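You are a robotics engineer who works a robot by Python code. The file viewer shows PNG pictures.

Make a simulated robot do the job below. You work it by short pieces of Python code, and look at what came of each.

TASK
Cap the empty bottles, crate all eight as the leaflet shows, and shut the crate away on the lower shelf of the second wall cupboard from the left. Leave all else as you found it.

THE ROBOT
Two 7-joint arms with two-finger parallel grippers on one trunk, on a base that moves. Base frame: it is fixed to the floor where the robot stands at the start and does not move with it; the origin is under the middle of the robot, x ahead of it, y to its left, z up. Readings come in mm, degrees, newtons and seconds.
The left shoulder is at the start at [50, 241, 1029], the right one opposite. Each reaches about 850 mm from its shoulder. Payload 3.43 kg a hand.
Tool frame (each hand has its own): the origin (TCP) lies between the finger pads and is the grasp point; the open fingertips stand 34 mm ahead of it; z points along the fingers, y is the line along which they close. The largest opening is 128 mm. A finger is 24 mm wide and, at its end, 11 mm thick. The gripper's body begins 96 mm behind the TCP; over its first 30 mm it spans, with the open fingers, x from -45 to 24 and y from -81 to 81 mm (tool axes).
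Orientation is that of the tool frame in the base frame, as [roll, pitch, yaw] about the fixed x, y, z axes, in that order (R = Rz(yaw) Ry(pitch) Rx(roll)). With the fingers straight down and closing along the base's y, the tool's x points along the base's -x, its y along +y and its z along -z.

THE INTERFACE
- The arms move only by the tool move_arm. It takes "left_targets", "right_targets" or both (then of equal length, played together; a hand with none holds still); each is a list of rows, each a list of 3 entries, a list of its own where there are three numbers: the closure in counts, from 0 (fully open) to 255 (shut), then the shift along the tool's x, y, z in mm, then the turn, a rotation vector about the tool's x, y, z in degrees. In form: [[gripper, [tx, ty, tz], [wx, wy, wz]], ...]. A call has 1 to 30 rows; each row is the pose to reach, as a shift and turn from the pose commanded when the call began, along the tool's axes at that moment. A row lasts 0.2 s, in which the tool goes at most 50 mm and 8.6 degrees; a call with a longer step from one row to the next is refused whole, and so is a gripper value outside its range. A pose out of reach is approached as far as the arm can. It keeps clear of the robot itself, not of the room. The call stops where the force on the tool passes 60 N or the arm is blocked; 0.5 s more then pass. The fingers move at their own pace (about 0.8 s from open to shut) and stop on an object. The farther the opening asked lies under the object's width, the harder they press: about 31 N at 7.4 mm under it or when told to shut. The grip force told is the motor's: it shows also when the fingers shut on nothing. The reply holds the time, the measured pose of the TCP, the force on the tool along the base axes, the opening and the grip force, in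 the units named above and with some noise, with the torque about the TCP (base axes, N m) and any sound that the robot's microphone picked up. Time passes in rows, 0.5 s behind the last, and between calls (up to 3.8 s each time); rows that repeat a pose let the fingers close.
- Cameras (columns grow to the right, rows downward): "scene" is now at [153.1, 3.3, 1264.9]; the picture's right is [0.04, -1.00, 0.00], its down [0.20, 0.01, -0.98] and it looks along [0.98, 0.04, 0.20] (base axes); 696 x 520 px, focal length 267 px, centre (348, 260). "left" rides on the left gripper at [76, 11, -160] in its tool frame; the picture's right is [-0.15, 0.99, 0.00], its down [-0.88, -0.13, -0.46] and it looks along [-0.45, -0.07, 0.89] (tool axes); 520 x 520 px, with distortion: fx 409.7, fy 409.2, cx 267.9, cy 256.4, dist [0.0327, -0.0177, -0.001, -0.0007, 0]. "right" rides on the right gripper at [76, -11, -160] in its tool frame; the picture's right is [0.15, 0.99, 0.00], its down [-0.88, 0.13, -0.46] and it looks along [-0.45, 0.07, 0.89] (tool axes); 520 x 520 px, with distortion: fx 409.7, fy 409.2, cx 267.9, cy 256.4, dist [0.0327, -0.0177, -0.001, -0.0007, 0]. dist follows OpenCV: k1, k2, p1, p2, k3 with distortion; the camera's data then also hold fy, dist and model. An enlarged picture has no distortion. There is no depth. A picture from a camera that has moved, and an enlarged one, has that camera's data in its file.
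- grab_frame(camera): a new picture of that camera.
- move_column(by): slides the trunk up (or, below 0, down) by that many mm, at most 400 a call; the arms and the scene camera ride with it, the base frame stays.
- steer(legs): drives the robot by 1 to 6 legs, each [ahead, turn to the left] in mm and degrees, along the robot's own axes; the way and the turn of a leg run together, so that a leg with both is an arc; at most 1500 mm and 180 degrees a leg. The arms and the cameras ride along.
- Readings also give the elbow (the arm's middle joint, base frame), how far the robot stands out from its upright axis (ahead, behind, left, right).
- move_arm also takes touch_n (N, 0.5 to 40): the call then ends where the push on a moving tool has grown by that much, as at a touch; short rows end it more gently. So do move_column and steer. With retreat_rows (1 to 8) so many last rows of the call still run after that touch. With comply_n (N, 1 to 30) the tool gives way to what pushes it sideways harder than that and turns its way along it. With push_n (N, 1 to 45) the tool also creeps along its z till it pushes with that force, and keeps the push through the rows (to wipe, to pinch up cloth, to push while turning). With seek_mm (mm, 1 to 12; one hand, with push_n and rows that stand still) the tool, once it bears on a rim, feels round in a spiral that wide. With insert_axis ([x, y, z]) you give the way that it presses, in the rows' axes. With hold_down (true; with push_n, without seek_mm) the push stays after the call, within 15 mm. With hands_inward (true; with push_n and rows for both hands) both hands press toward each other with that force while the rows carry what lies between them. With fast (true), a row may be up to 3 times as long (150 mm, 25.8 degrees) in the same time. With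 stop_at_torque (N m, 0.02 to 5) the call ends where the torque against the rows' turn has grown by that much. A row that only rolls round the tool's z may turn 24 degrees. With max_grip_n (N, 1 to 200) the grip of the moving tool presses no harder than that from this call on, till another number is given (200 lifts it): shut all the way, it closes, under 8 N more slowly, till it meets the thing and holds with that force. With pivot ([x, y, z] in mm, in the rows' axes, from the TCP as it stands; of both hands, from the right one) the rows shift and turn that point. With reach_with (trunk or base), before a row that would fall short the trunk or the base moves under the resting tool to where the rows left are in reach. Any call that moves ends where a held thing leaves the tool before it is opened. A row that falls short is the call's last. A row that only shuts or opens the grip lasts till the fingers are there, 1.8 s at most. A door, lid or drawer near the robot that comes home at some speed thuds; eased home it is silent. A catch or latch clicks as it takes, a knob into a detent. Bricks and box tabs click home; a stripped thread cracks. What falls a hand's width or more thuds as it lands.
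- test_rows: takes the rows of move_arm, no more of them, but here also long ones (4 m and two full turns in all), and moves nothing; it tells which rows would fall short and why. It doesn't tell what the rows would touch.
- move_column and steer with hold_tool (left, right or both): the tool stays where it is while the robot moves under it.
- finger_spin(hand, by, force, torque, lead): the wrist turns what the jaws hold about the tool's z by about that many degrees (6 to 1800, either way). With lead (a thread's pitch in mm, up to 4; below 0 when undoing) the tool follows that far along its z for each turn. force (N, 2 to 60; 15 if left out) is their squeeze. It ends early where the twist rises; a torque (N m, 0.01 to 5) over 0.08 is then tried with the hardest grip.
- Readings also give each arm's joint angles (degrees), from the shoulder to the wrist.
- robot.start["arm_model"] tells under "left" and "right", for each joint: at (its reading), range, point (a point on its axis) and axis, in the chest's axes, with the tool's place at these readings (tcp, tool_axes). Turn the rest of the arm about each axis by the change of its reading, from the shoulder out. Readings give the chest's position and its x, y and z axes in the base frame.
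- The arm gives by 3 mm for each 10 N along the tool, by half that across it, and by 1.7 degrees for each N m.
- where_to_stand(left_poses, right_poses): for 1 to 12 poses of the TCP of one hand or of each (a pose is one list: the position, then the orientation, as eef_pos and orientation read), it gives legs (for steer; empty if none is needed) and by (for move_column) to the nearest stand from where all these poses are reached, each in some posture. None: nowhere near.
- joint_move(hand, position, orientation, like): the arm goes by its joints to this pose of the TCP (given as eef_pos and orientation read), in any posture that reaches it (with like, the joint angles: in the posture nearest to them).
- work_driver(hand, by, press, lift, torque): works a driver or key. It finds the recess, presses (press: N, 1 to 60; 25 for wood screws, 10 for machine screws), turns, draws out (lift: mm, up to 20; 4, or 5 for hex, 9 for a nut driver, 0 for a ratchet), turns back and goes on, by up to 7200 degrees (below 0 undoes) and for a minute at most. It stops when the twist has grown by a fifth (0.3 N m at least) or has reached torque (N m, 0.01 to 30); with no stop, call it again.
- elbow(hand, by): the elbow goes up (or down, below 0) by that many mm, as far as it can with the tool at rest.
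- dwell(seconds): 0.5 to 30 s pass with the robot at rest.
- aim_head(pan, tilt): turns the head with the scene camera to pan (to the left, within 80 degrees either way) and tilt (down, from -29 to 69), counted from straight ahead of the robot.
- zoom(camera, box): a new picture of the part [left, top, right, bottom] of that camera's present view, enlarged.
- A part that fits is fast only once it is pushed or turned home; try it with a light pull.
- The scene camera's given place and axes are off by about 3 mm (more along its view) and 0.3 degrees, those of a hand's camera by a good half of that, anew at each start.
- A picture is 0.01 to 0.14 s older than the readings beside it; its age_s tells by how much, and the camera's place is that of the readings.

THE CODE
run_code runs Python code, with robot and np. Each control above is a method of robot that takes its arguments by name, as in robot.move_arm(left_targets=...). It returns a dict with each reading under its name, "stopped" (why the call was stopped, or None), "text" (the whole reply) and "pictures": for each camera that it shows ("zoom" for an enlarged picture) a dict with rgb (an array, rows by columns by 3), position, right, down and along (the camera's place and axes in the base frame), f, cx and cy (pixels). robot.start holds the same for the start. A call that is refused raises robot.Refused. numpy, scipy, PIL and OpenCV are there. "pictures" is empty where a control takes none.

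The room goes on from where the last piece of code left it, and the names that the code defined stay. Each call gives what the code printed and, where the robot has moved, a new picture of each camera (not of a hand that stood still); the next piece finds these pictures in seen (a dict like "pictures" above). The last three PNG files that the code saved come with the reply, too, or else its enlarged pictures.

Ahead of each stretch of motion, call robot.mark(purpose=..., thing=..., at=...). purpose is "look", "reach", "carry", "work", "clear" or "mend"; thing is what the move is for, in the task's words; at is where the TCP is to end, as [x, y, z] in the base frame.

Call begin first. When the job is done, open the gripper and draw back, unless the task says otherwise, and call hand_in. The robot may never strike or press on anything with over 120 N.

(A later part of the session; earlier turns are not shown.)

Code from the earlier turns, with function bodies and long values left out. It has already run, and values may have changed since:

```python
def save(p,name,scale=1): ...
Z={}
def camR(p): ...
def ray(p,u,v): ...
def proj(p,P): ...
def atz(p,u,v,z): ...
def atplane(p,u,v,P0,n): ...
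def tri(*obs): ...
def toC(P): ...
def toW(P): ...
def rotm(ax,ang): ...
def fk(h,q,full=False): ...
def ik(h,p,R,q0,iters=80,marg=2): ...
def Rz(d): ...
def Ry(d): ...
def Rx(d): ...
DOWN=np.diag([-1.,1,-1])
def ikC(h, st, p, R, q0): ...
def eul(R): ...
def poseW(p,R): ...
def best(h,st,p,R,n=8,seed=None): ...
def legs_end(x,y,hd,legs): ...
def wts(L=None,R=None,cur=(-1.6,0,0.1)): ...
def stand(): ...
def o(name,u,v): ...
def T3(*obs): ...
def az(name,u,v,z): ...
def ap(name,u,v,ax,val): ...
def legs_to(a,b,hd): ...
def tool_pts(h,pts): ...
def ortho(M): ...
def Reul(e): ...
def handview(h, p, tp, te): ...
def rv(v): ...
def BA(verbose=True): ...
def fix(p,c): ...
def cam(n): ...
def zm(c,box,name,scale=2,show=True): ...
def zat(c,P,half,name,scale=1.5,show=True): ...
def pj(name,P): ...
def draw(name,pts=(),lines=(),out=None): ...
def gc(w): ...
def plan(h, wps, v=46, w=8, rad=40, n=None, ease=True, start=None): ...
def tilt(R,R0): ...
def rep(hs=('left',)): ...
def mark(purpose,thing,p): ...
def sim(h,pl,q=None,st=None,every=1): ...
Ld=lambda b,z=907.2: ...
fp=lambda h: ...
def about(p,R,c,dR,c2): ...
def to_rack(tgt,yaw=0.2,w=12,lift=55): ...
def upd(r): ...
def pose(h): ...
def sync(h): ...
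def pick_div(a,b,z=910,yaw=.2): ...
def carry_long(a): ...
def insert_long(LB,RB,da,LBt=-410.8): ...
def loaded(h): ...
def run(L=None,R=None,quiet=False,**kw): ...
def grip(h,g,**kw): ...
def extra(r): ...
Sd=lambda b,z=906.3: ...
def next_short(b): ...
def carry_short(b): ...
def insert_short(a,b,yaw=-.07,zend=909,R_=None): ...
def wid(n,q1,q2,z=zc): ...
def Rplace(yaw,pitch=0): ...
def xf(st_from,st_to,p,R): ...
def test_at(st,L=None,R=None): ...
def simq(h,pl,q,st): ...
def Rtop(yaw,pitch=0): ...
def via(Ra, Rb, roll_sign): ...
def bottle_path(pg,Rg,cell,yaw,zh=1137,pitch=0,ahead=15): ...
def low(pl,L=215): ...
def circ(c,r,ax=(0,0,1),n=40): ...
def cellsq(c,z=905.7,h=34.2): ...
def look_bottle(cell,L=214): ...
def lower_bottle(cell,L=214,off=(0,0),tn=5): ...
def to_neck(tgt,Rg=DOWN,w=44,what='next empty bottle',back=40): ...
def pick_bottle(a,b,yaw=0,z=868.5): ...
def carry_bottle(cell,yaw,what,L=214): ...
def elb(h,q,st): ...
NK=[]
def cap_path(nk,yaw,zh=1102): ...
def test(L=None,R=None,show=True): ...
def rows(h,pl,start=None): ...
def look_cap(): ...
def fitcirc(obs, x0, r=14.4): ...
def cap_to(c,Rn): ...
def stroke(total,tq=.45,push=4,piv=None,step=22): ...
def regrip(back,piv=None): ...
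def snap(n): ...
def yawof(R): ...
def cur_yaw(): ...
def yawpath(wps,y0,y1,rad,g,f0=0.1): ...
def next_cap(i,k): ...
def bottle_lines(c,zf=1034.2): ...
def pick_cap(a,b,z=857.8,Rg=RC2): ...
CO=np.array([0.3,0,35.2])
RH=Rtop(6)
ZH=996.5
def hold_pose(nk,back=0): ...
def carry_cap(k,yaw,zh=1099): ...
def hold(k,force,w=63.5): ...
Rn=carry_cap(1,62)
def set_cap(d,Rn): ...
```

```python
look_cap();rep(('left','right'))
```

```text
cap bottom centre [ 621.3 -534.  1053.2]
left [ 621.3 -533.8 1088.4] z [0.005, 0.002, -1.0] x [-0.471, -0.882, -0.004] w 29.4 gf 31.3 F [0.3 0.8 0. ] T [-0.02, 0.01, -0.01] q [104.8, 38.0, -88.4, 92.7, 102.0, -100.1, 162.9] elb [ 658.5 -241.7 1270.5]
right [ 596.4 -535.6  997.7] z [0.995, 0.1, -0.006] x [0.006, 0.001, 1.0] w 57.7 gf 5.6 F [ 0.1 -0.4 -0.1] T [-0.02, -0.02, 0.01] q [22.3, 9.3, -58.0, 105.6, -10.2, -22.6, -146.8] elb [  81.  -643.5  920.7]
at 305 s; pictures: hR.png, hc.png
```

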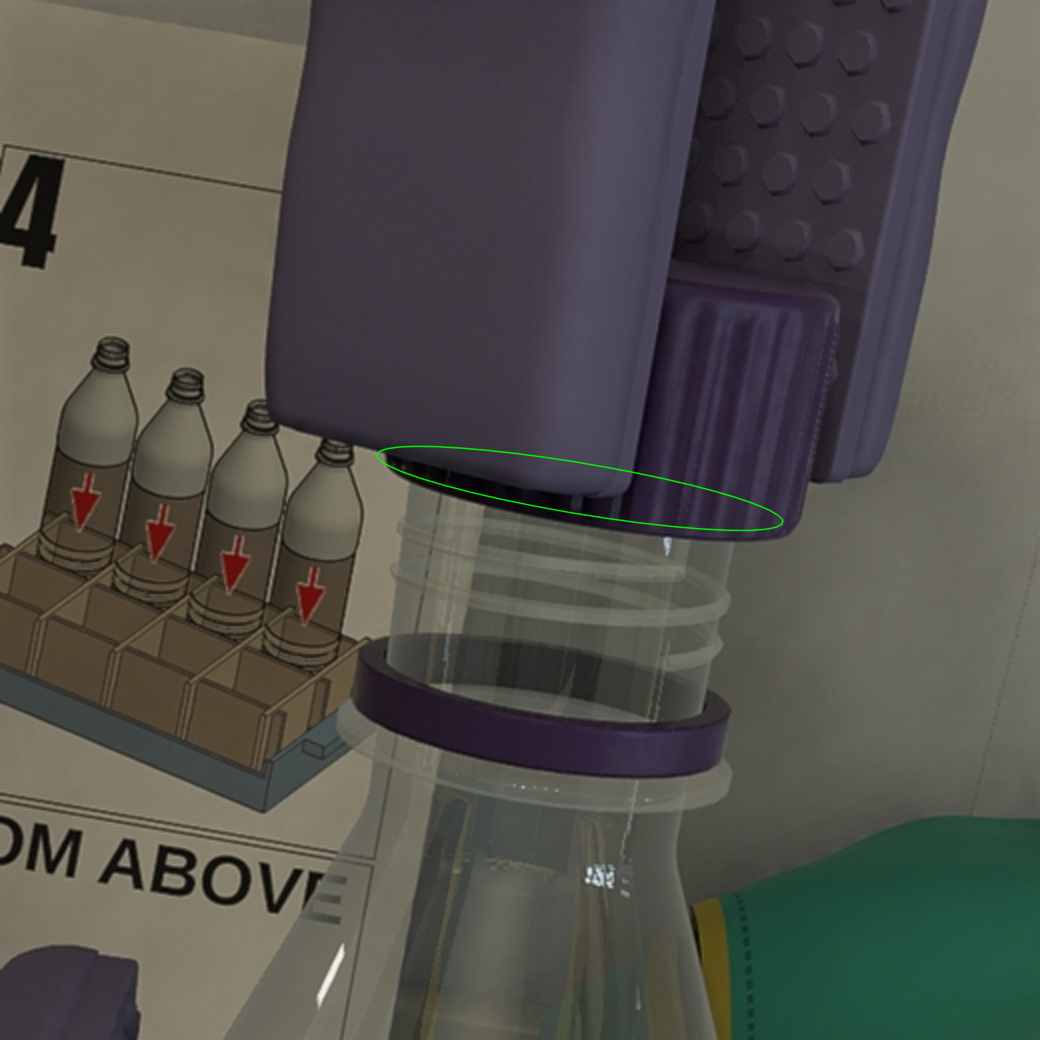

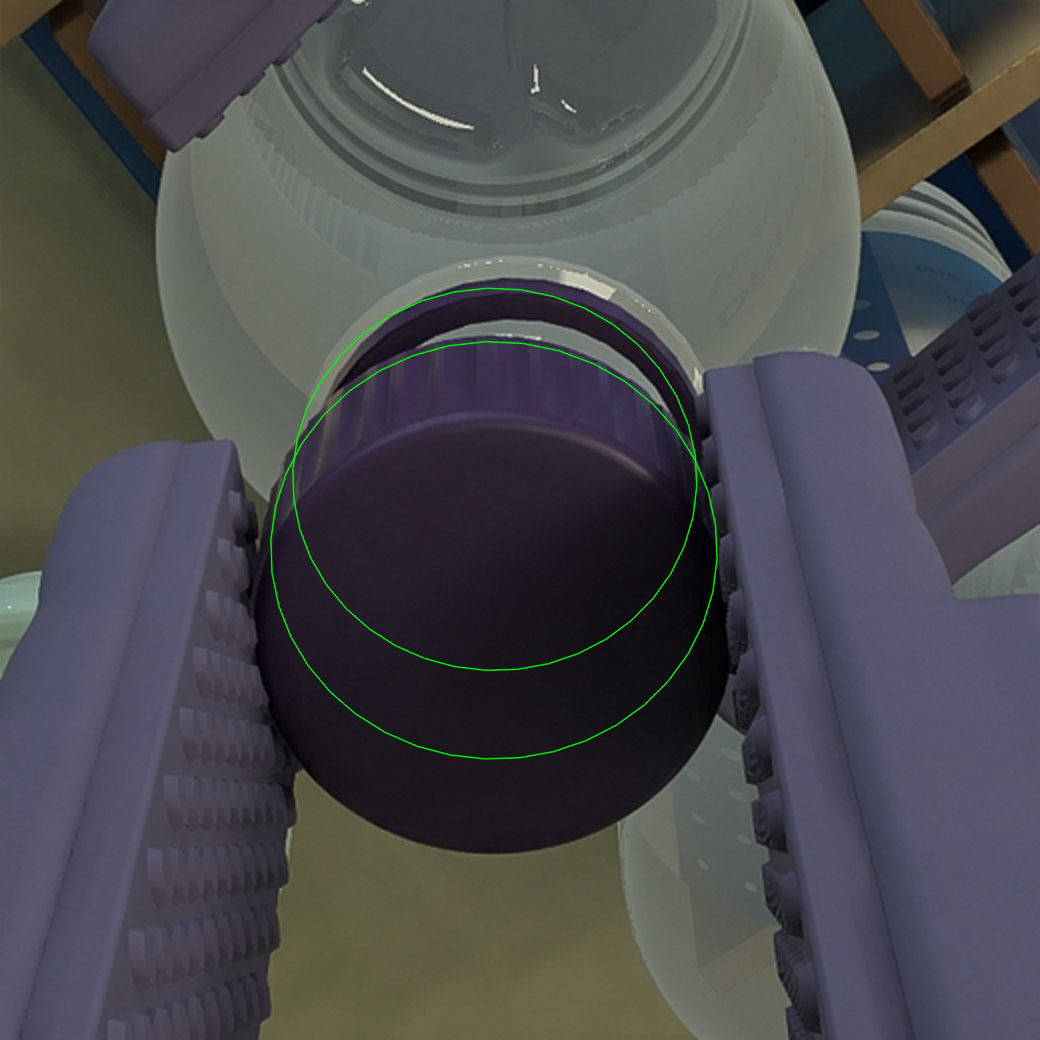

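```python
Rn=Rz(62)@DOWN
p,R=sync('left');mark('carry','cap',[620.5,-532.5,1080])
r=run([(p+[-0.8,1.5,0.8],Rn,255)],touch_n=3)
look_cap()
```

```text
left [ 618.4 -532.4 1089.5] z [0.002, -0.007, -1.0] x [-0.473, -0.881, 0.005] w 29.4 gf 31.0 F [-1.1  0.3  0.8] T [-0.01, -0.01, 0.01] q [104.8, 38.5, -88.1, 93.5, 102.2, -99.9, 163.2] elb [ 658.  -236.8 1266. ]
cap bottom centre [ 618.2 -532.9 1053.8]
at 306 s; pictures: scene, hR.png, hc.png
```

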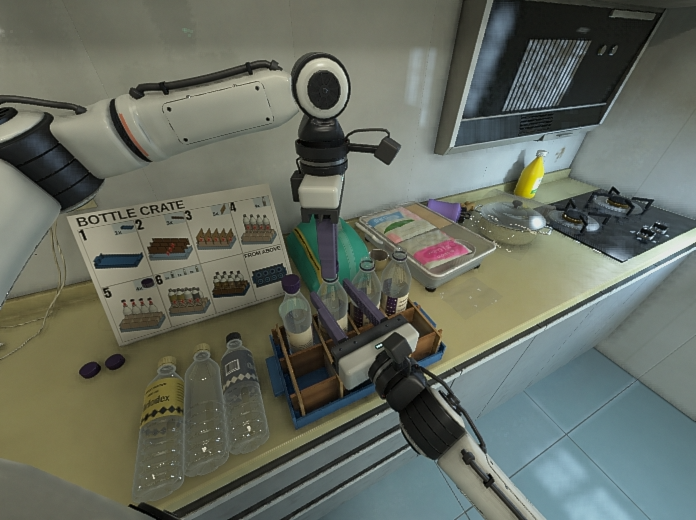

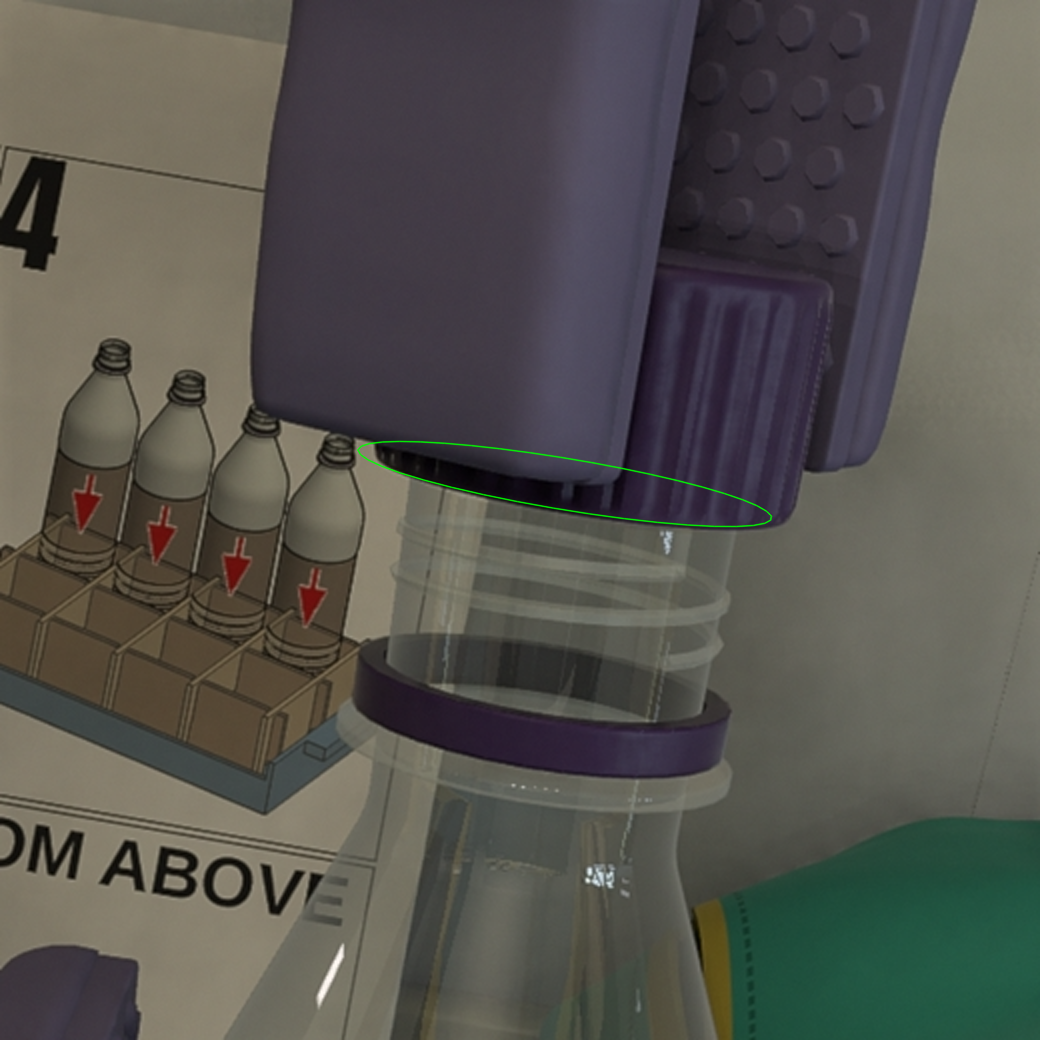

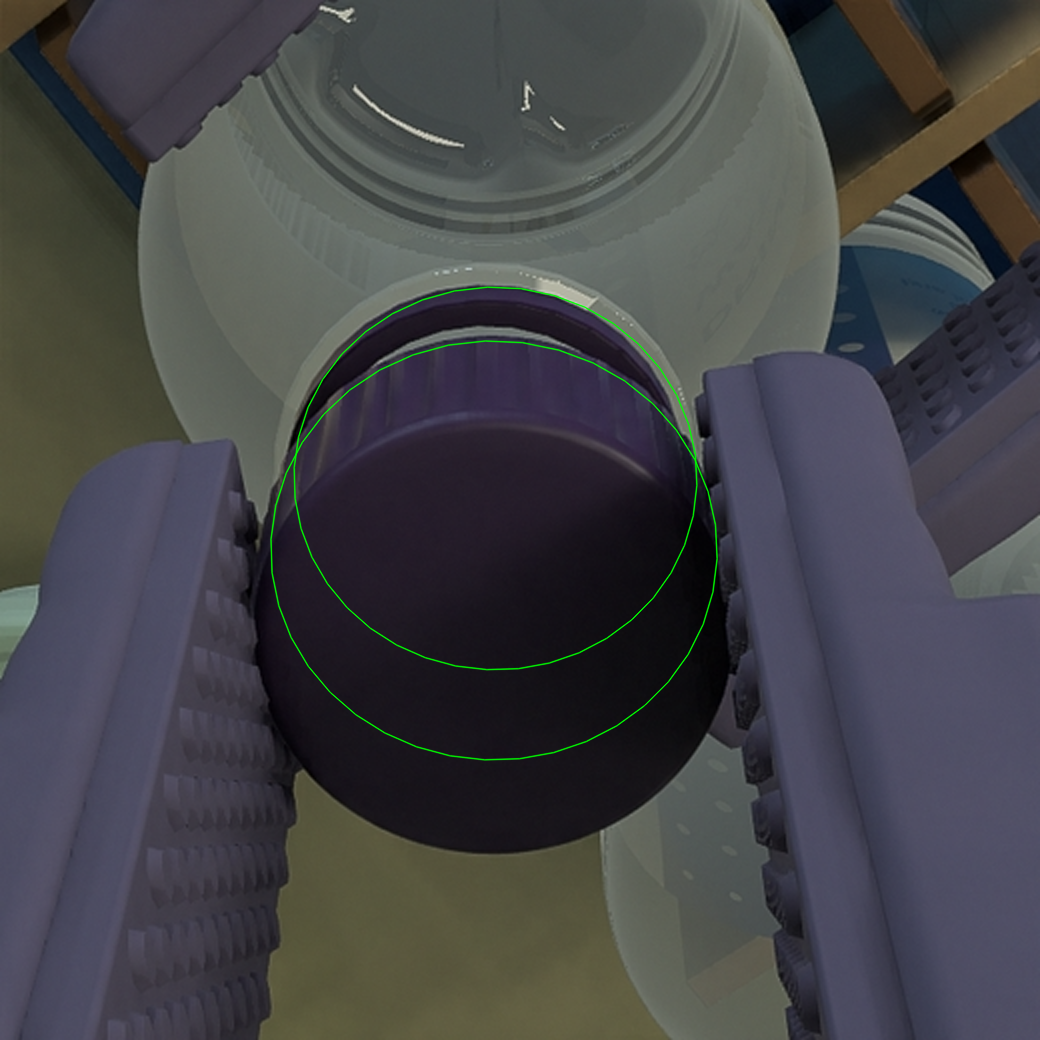

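```python
ok=set_cap([0.6,0.6],Rn)
look_cap()
```

```text
>> stopped in row 6 (left hand): the force on the tool changed by as much as was asked; the commanded pose now lies on the row's line, as far along as the tool got
left [ 619.9 -532.1 1079.7] z [-0.004, 0.004, -1.0] x [-0.468, -0.884, -0.002] w 29.4 gf 30.9 F [-0.1 -0.5  0.2] T [-0.04, -0.03, 0.0] q [103.7, 38.6, -88.5, 93.4, 101.7, -99.4, 163.2] elb [ 656.2 -238.1 1262.4]
cap bottom 1044.5
cap bottom centre [ 619.9 -532.2 1044.4]
at 308 s; pictures: scene, right, left, hR.png, hc.png
```

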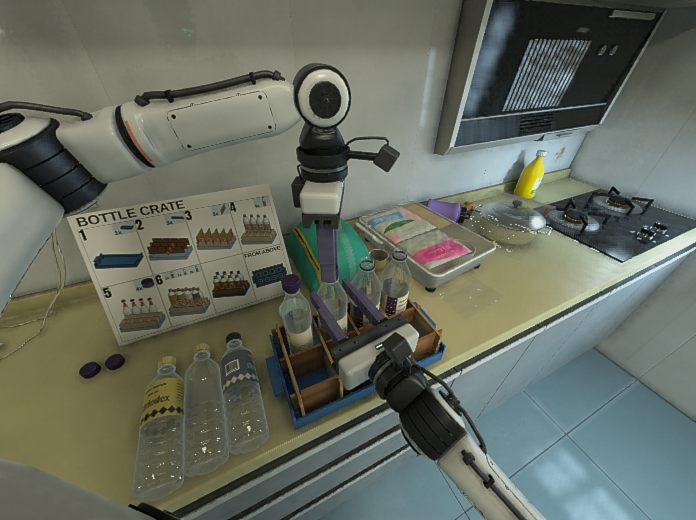

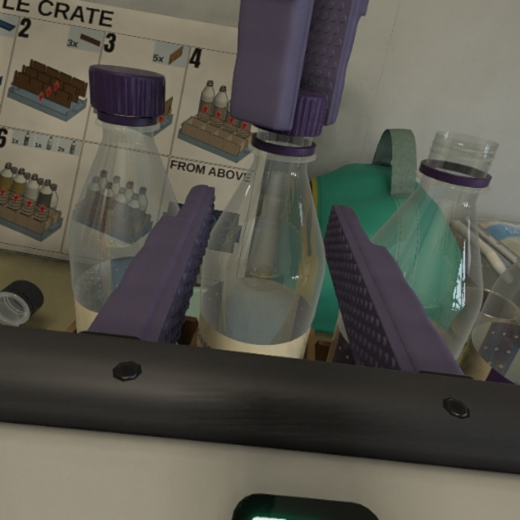

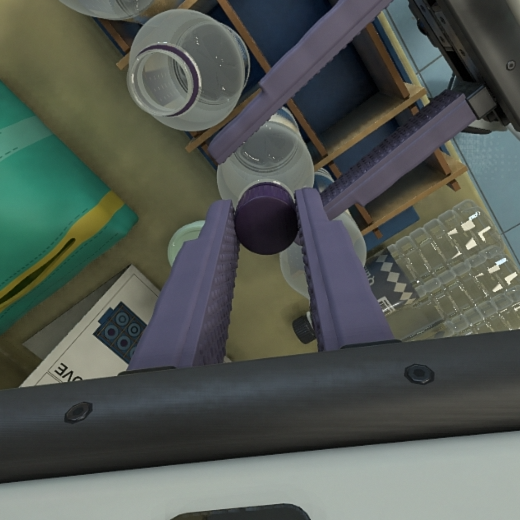

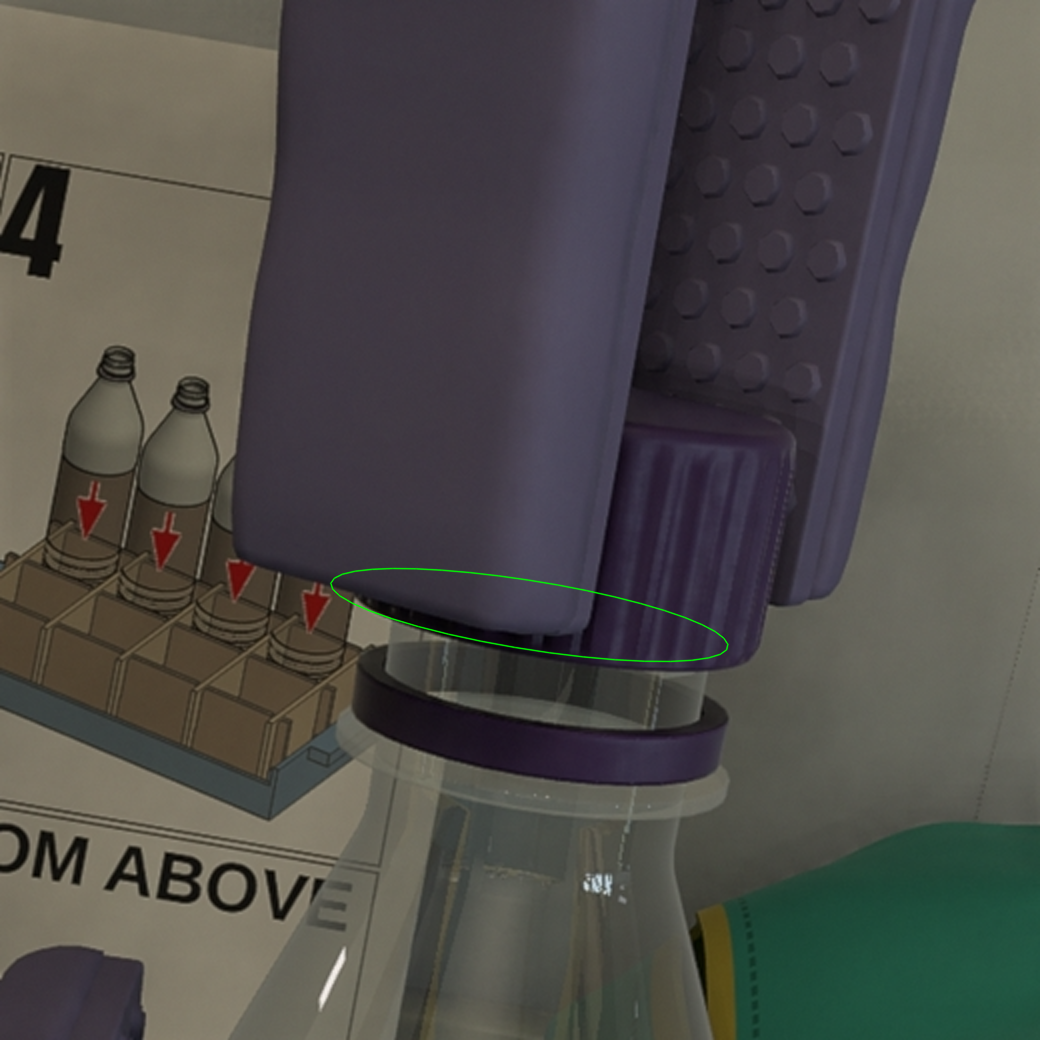

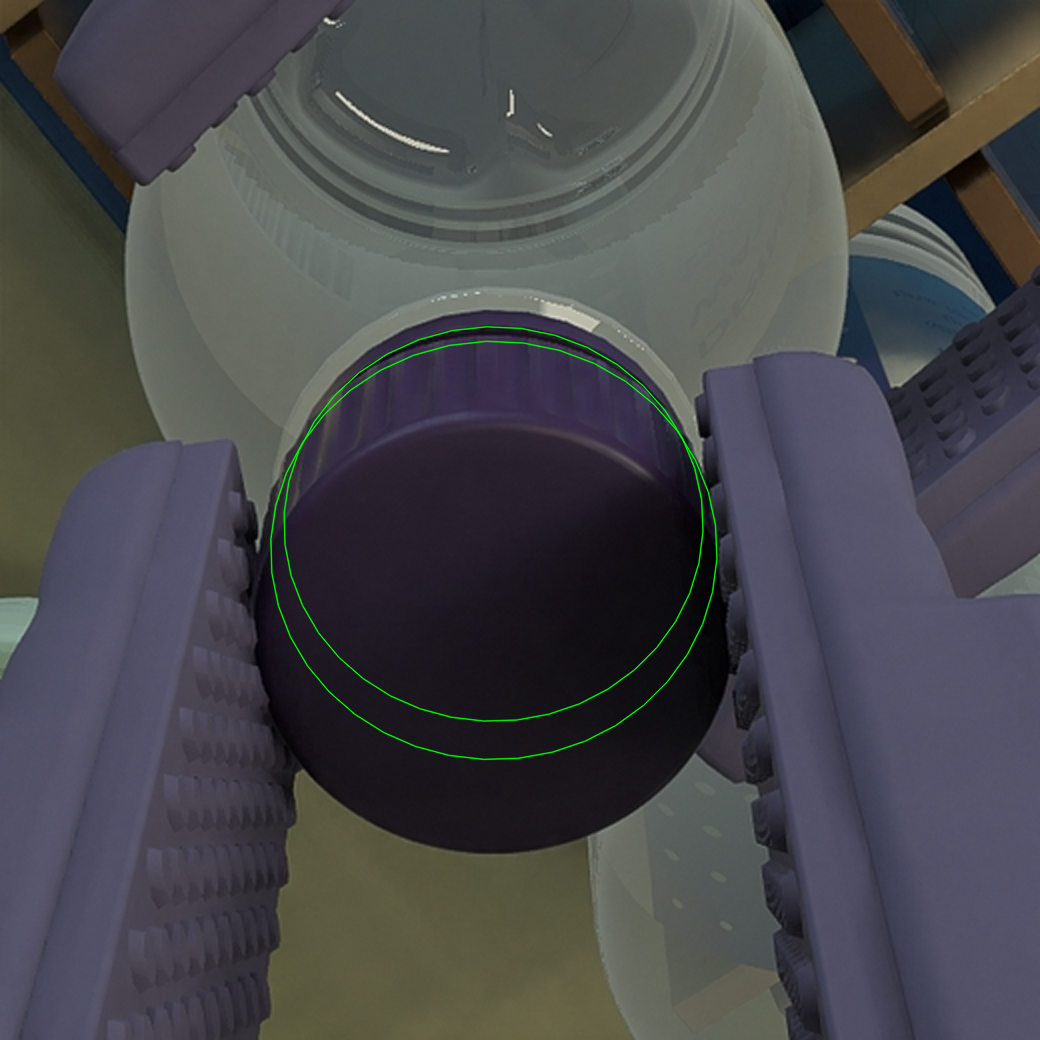

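```python
def lab(n,k):
    zat('scene',[NK[k][0],NK[k][1],960],48,n+'S',1,show=False);zm('right',[150,110,370,400],n+'R',1,show=False)
def side(names,out):
    ims=[Z[n]['rgb'] for n in names];h=max(i.shape[0] for i in ims)
    save(np.hstack([np.pad(i,((0,h-i.shape[0]),(0,4),(0,0))) for i in ims]),out+'.png')
lab('k1a',1)
mark('work','screw the cap on',[620,-532.2,1076])
r=stroke(322,tq=.2)
lab('k1b',1);side(['k1aS','k1bS'],'cS');side(['k1aR','k1bR'],'cR')
```

```text
left [ 620.4 -532.4 1076. ] z [-0.007, 0.0, -1.0] x [0.179, -0.984, -0.002] w 29.4 gf 30.9 F [-0.6 -2.1  2.9] T [-0.13, 0.09, 0.03] q [89.6, 36.7, -69.3, 93.7, 91.5, -110.3, -157.2] elb [ 659.2 -253.1 1206.8]
right [ 595.2 -535.3  998.7] z [0.995, 0.099, -0.001] x [0.001, -0.001, 1.0] w 56.4 gf 6.2 F [0.8 2.1 1.2] T [-0.03, -0.0, 0.03] q [22.2, 9.3, -58.0, 105.7, -10.3, -22.4, -146.7] elb [  81.  -643.5  920.7]
J7 moved 320 dz -3.6
at 311 s; pictures: scene, right, left, cS.png, cR.png
```

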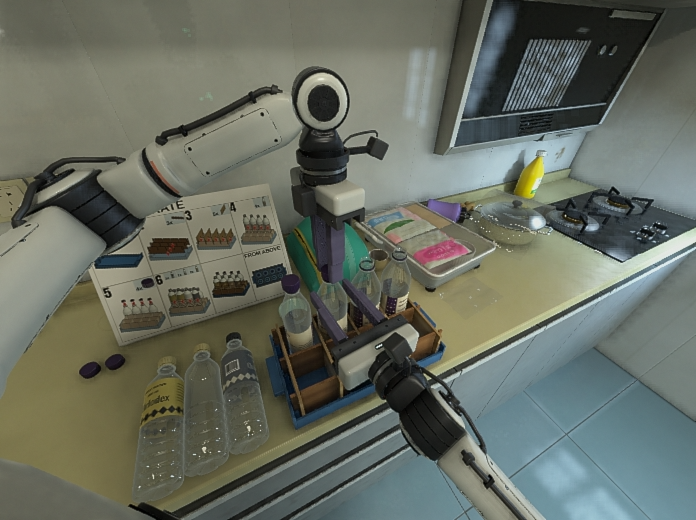

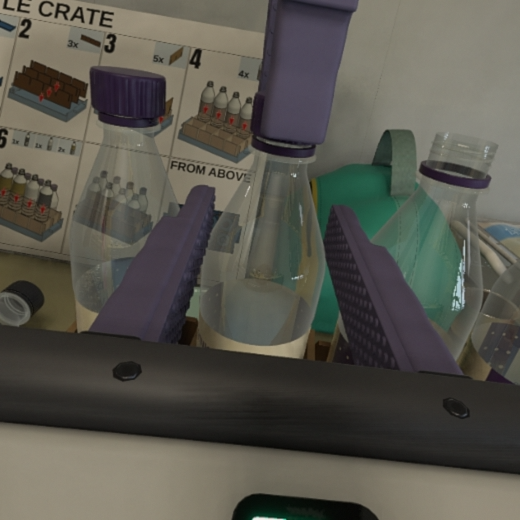

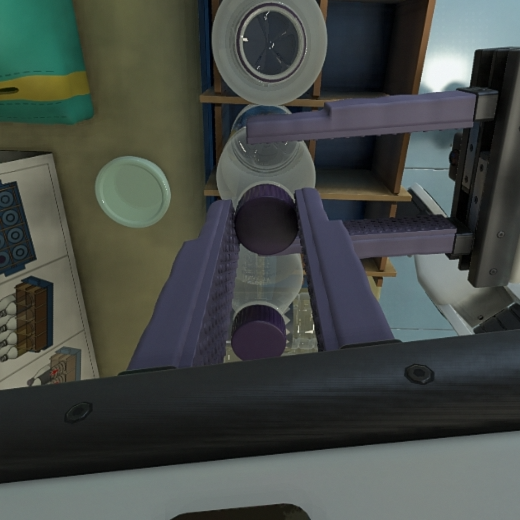

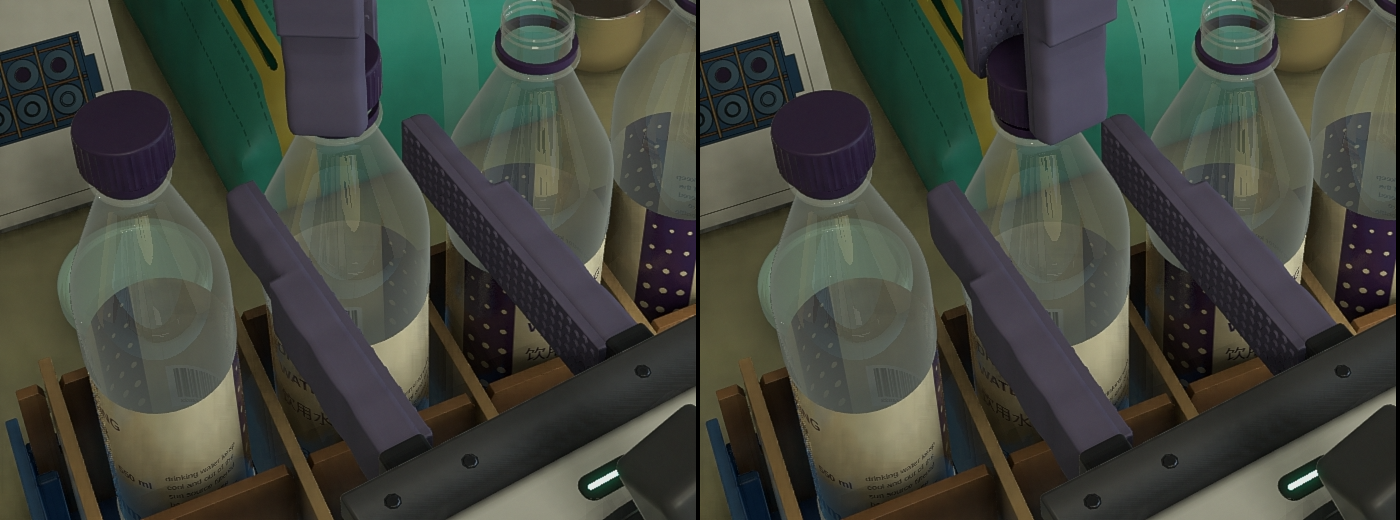

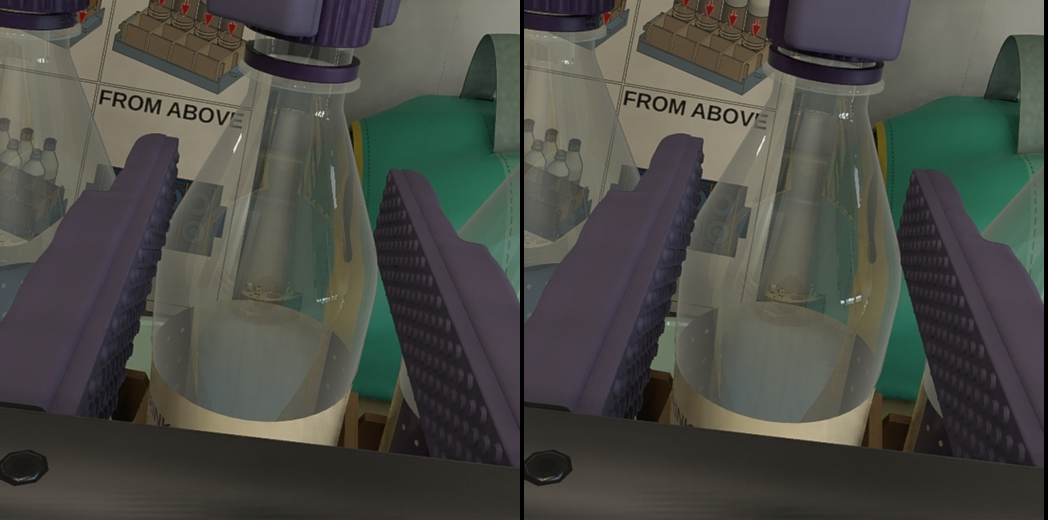

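```python
regrip(180)
lab('k1c',1)
r=stroke(90,tq=.1,step=12)
lab('k1d',1);side(['k1cS','k1dS'],'cS');zm('right',[190,20,370,200],'hR',2)
```

```text
left [ 620.  -532.5 1075.9] z [-0.001, 0.003, -1.0] x [-0.181, 0.984, 0.003] w 29.4 gf 31.0 F [-0.  -0.1 -0.2] T [0.01, 0.02, 0.02] q [103.3, 38.7, -89.0, 93.8, 101.2, -98.7, 21.6] elb [ 657.8 -235.5 1265.6]
left [ 620.6 -531.  1075.1] z [0.001, -0.003, -1.0] x [0.984, 0.179, 0.0] w 29.4 gf 30.7 F [ 0.6 -0.8  3.2] T [-0.11, -0.18, 0.0] q [97.7, 38.6, -81.3, 94.2, 97.2, -102.7, -67.8] elb [ 664.5 -241.7 1241.9]
right [ 594.5 -535.6  999.1] z [0.995, 0.099, -0.003] x [0.003, -0.001, 1.0] w 55.9 gf 6.0 F [-0.2  0.1  1.7] T [-0.04, -0.03, -0.03] q [22.0, 9.3, -57.9, 105.6, -10.5, -22.3, -146.7] elb [  82.1 -641.9  922. ]
J7 moved 89 dz -0.8
at 317 s; pictures: scene, right, left, cS.png, hR.png
```

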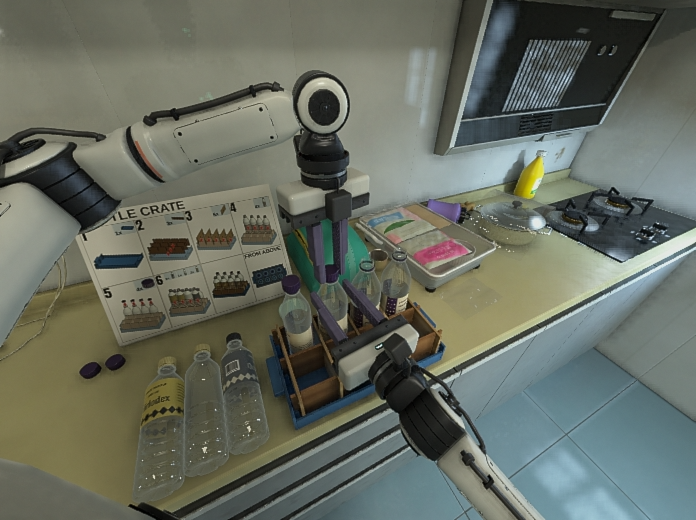

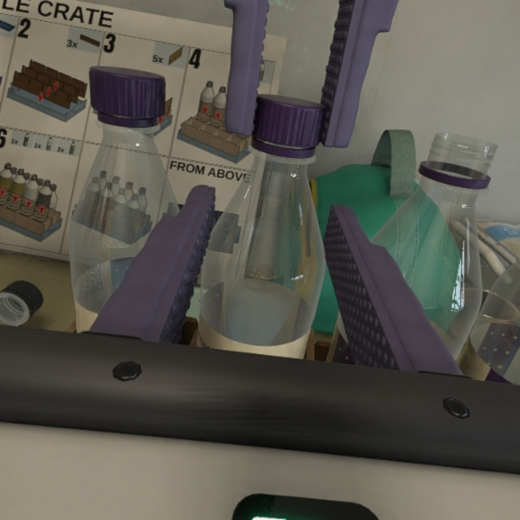

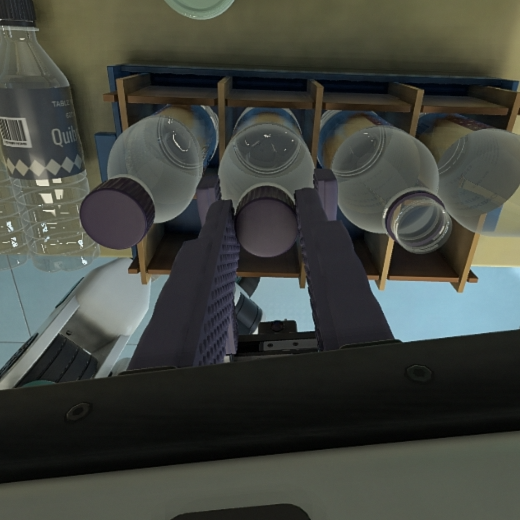

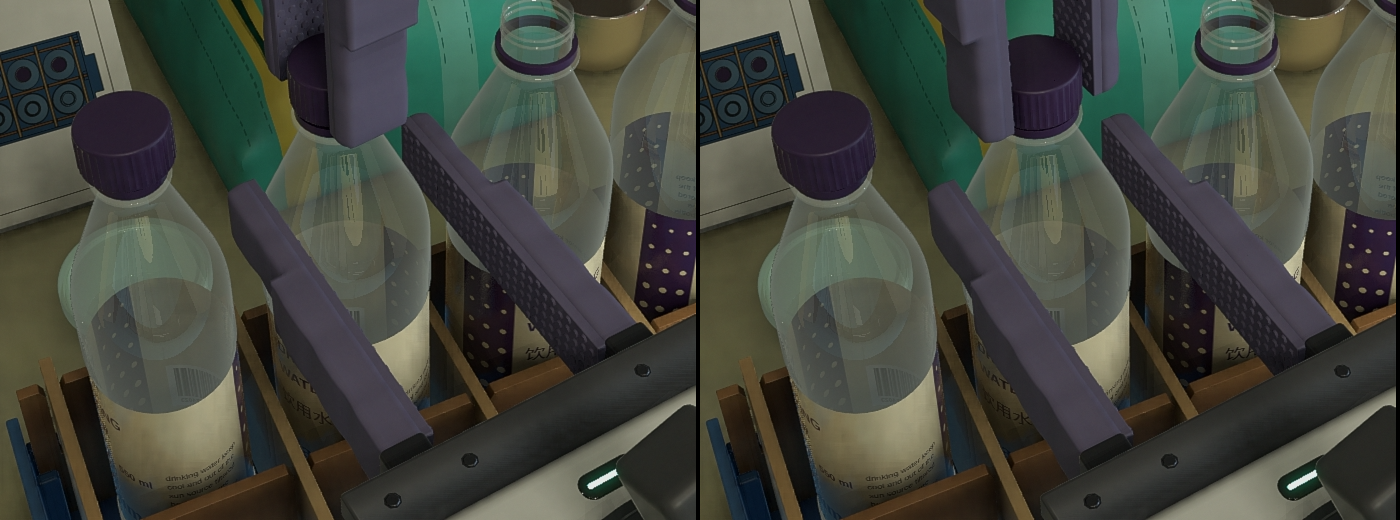

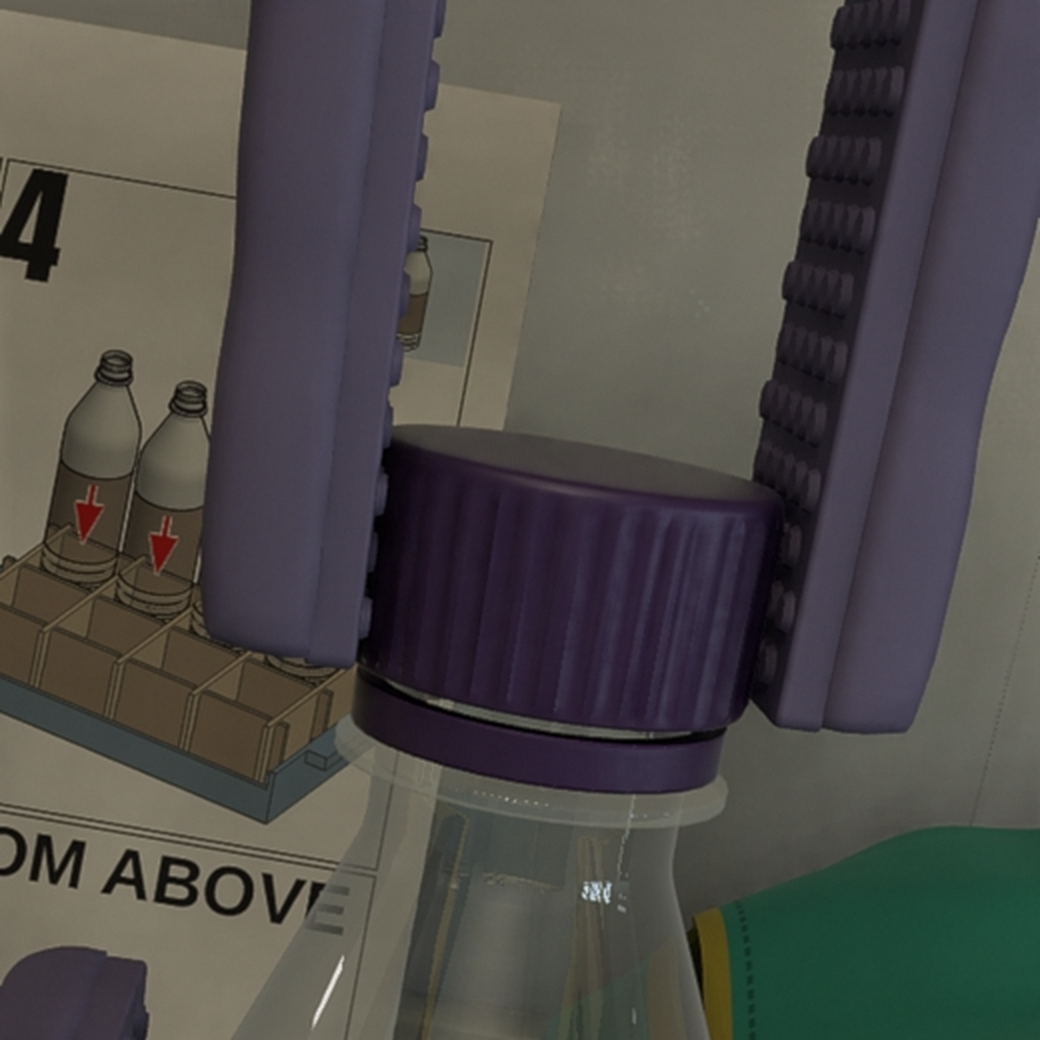

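```python
r=stroke(84,tq=.1,step=6)
lab('k1e',1);side(['k1dS','k1eS'],'cS');zm('right',[190,20,370,200],'hR',2)
```

```text
>> stopped in row 5 (left hand): the torque grew by the amount asked; the commanded pose is now the measured one
left [ 620.6 -531.2 1075. ] z [-0.004, -0.005, -1.0] x [0.984, -0.175, -0.003] w 29.4 gf 30.8 F [-0.1  0.1  0.3] T [-0.04, -0.05, -0.09] q [96.5, 38.4, -79.6, 94.2, 96.4, -103.7, -88.0] elb [ 662.5 -240.8 1236.6]
right [ 594.3 -535.1  999.4] z [0.995, 0.099, 0.001] x [-0.001, -0.001, 1.0] w 55.5 gf 8.6 F [-0.6 -0.3  1.9] T [0.02, -0.1, 0.11] q [22.1, 9.3, -57.9, 105.5, -10.5, -22.1, -146.7] elb [  82.1 -641.9  922. ]
J7 moved 20 dz -0.1
at 318 s; pictures: scene, right, left, cS.png, hR.png
```

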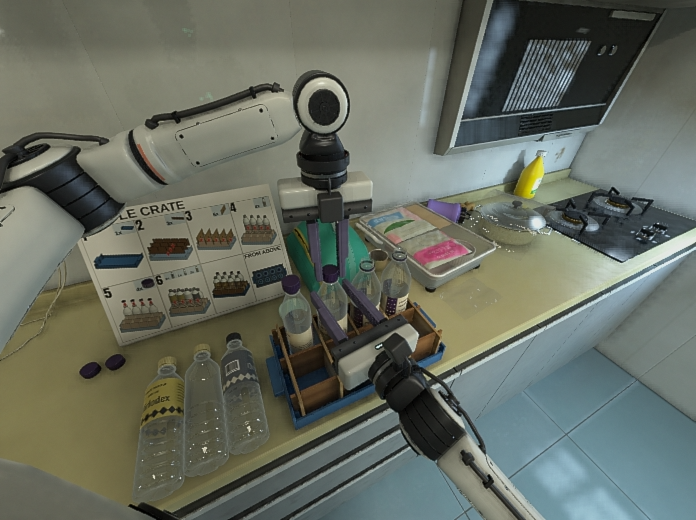

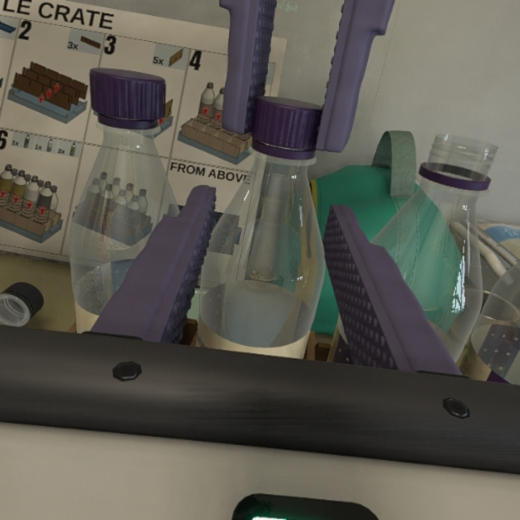

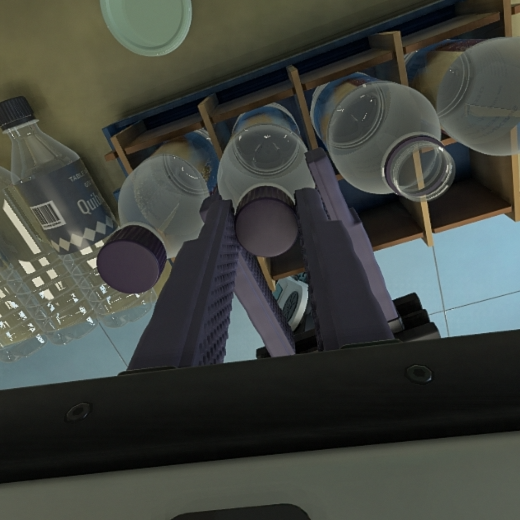

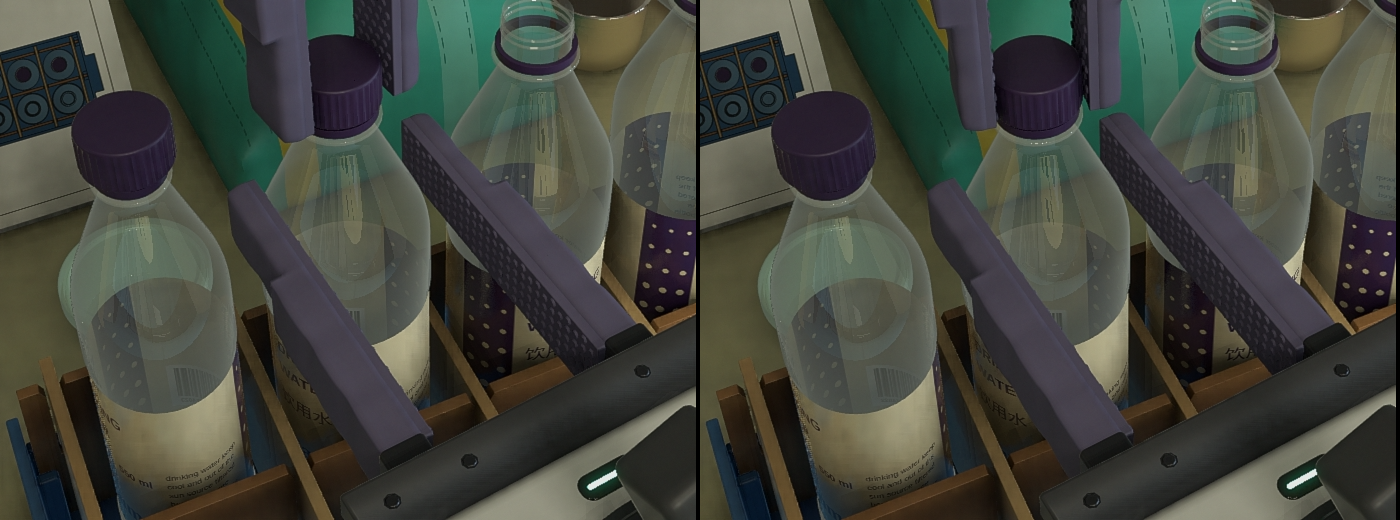

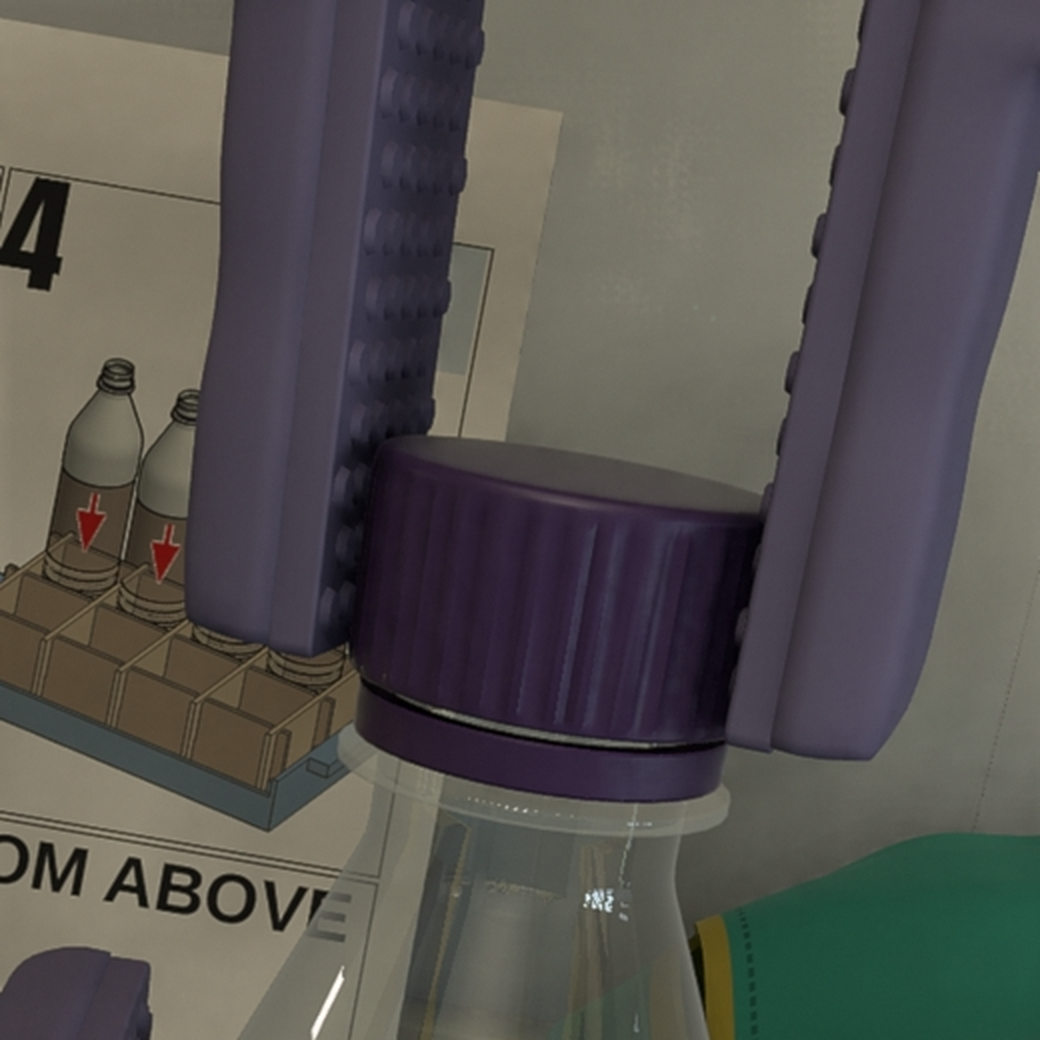

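```python
zm('scene',[300,280,360,335],'t0',1,show=False)
r=stroke(20,tq=.4,step=4)
zm('scene',[300,280,360,335],'t1',1,show=False);side(['t0','t1'],'cS');zm('right',[190,20,370,200],'hR',2)
```

```text
left [ 620.5 -531.1 1074.8] z [-0.001, -0.002, -1.0] x [0.876, -0.482, 0.0] w 29.4 gf 30.3 F [-0.7 -0.8  2.5] T [0.03, 0.04, 0.35] q [95.6, 38.3, -78.5, 94.3, 95.6, -104.4, -106.6] elb [ 664.2 -243.4 1231.2]
right [ 594.  -534.6  999.6] z [0.996, 0.094, 0.006] x [-0.006, -0.004, 1.0] w 55.1 gf 7.1 F [0.1 1.  2.5] T [0.03, -0.07, -0.28] q [21.2, 8.7, -57.5, 105.6, -11.5, -22.3, -146.8] elb [  78.2 -638.7  918.1]
J7 moved 19 dz -0.2
at 320 s; pictures: scene, right, left, cS.png, hR.png
```

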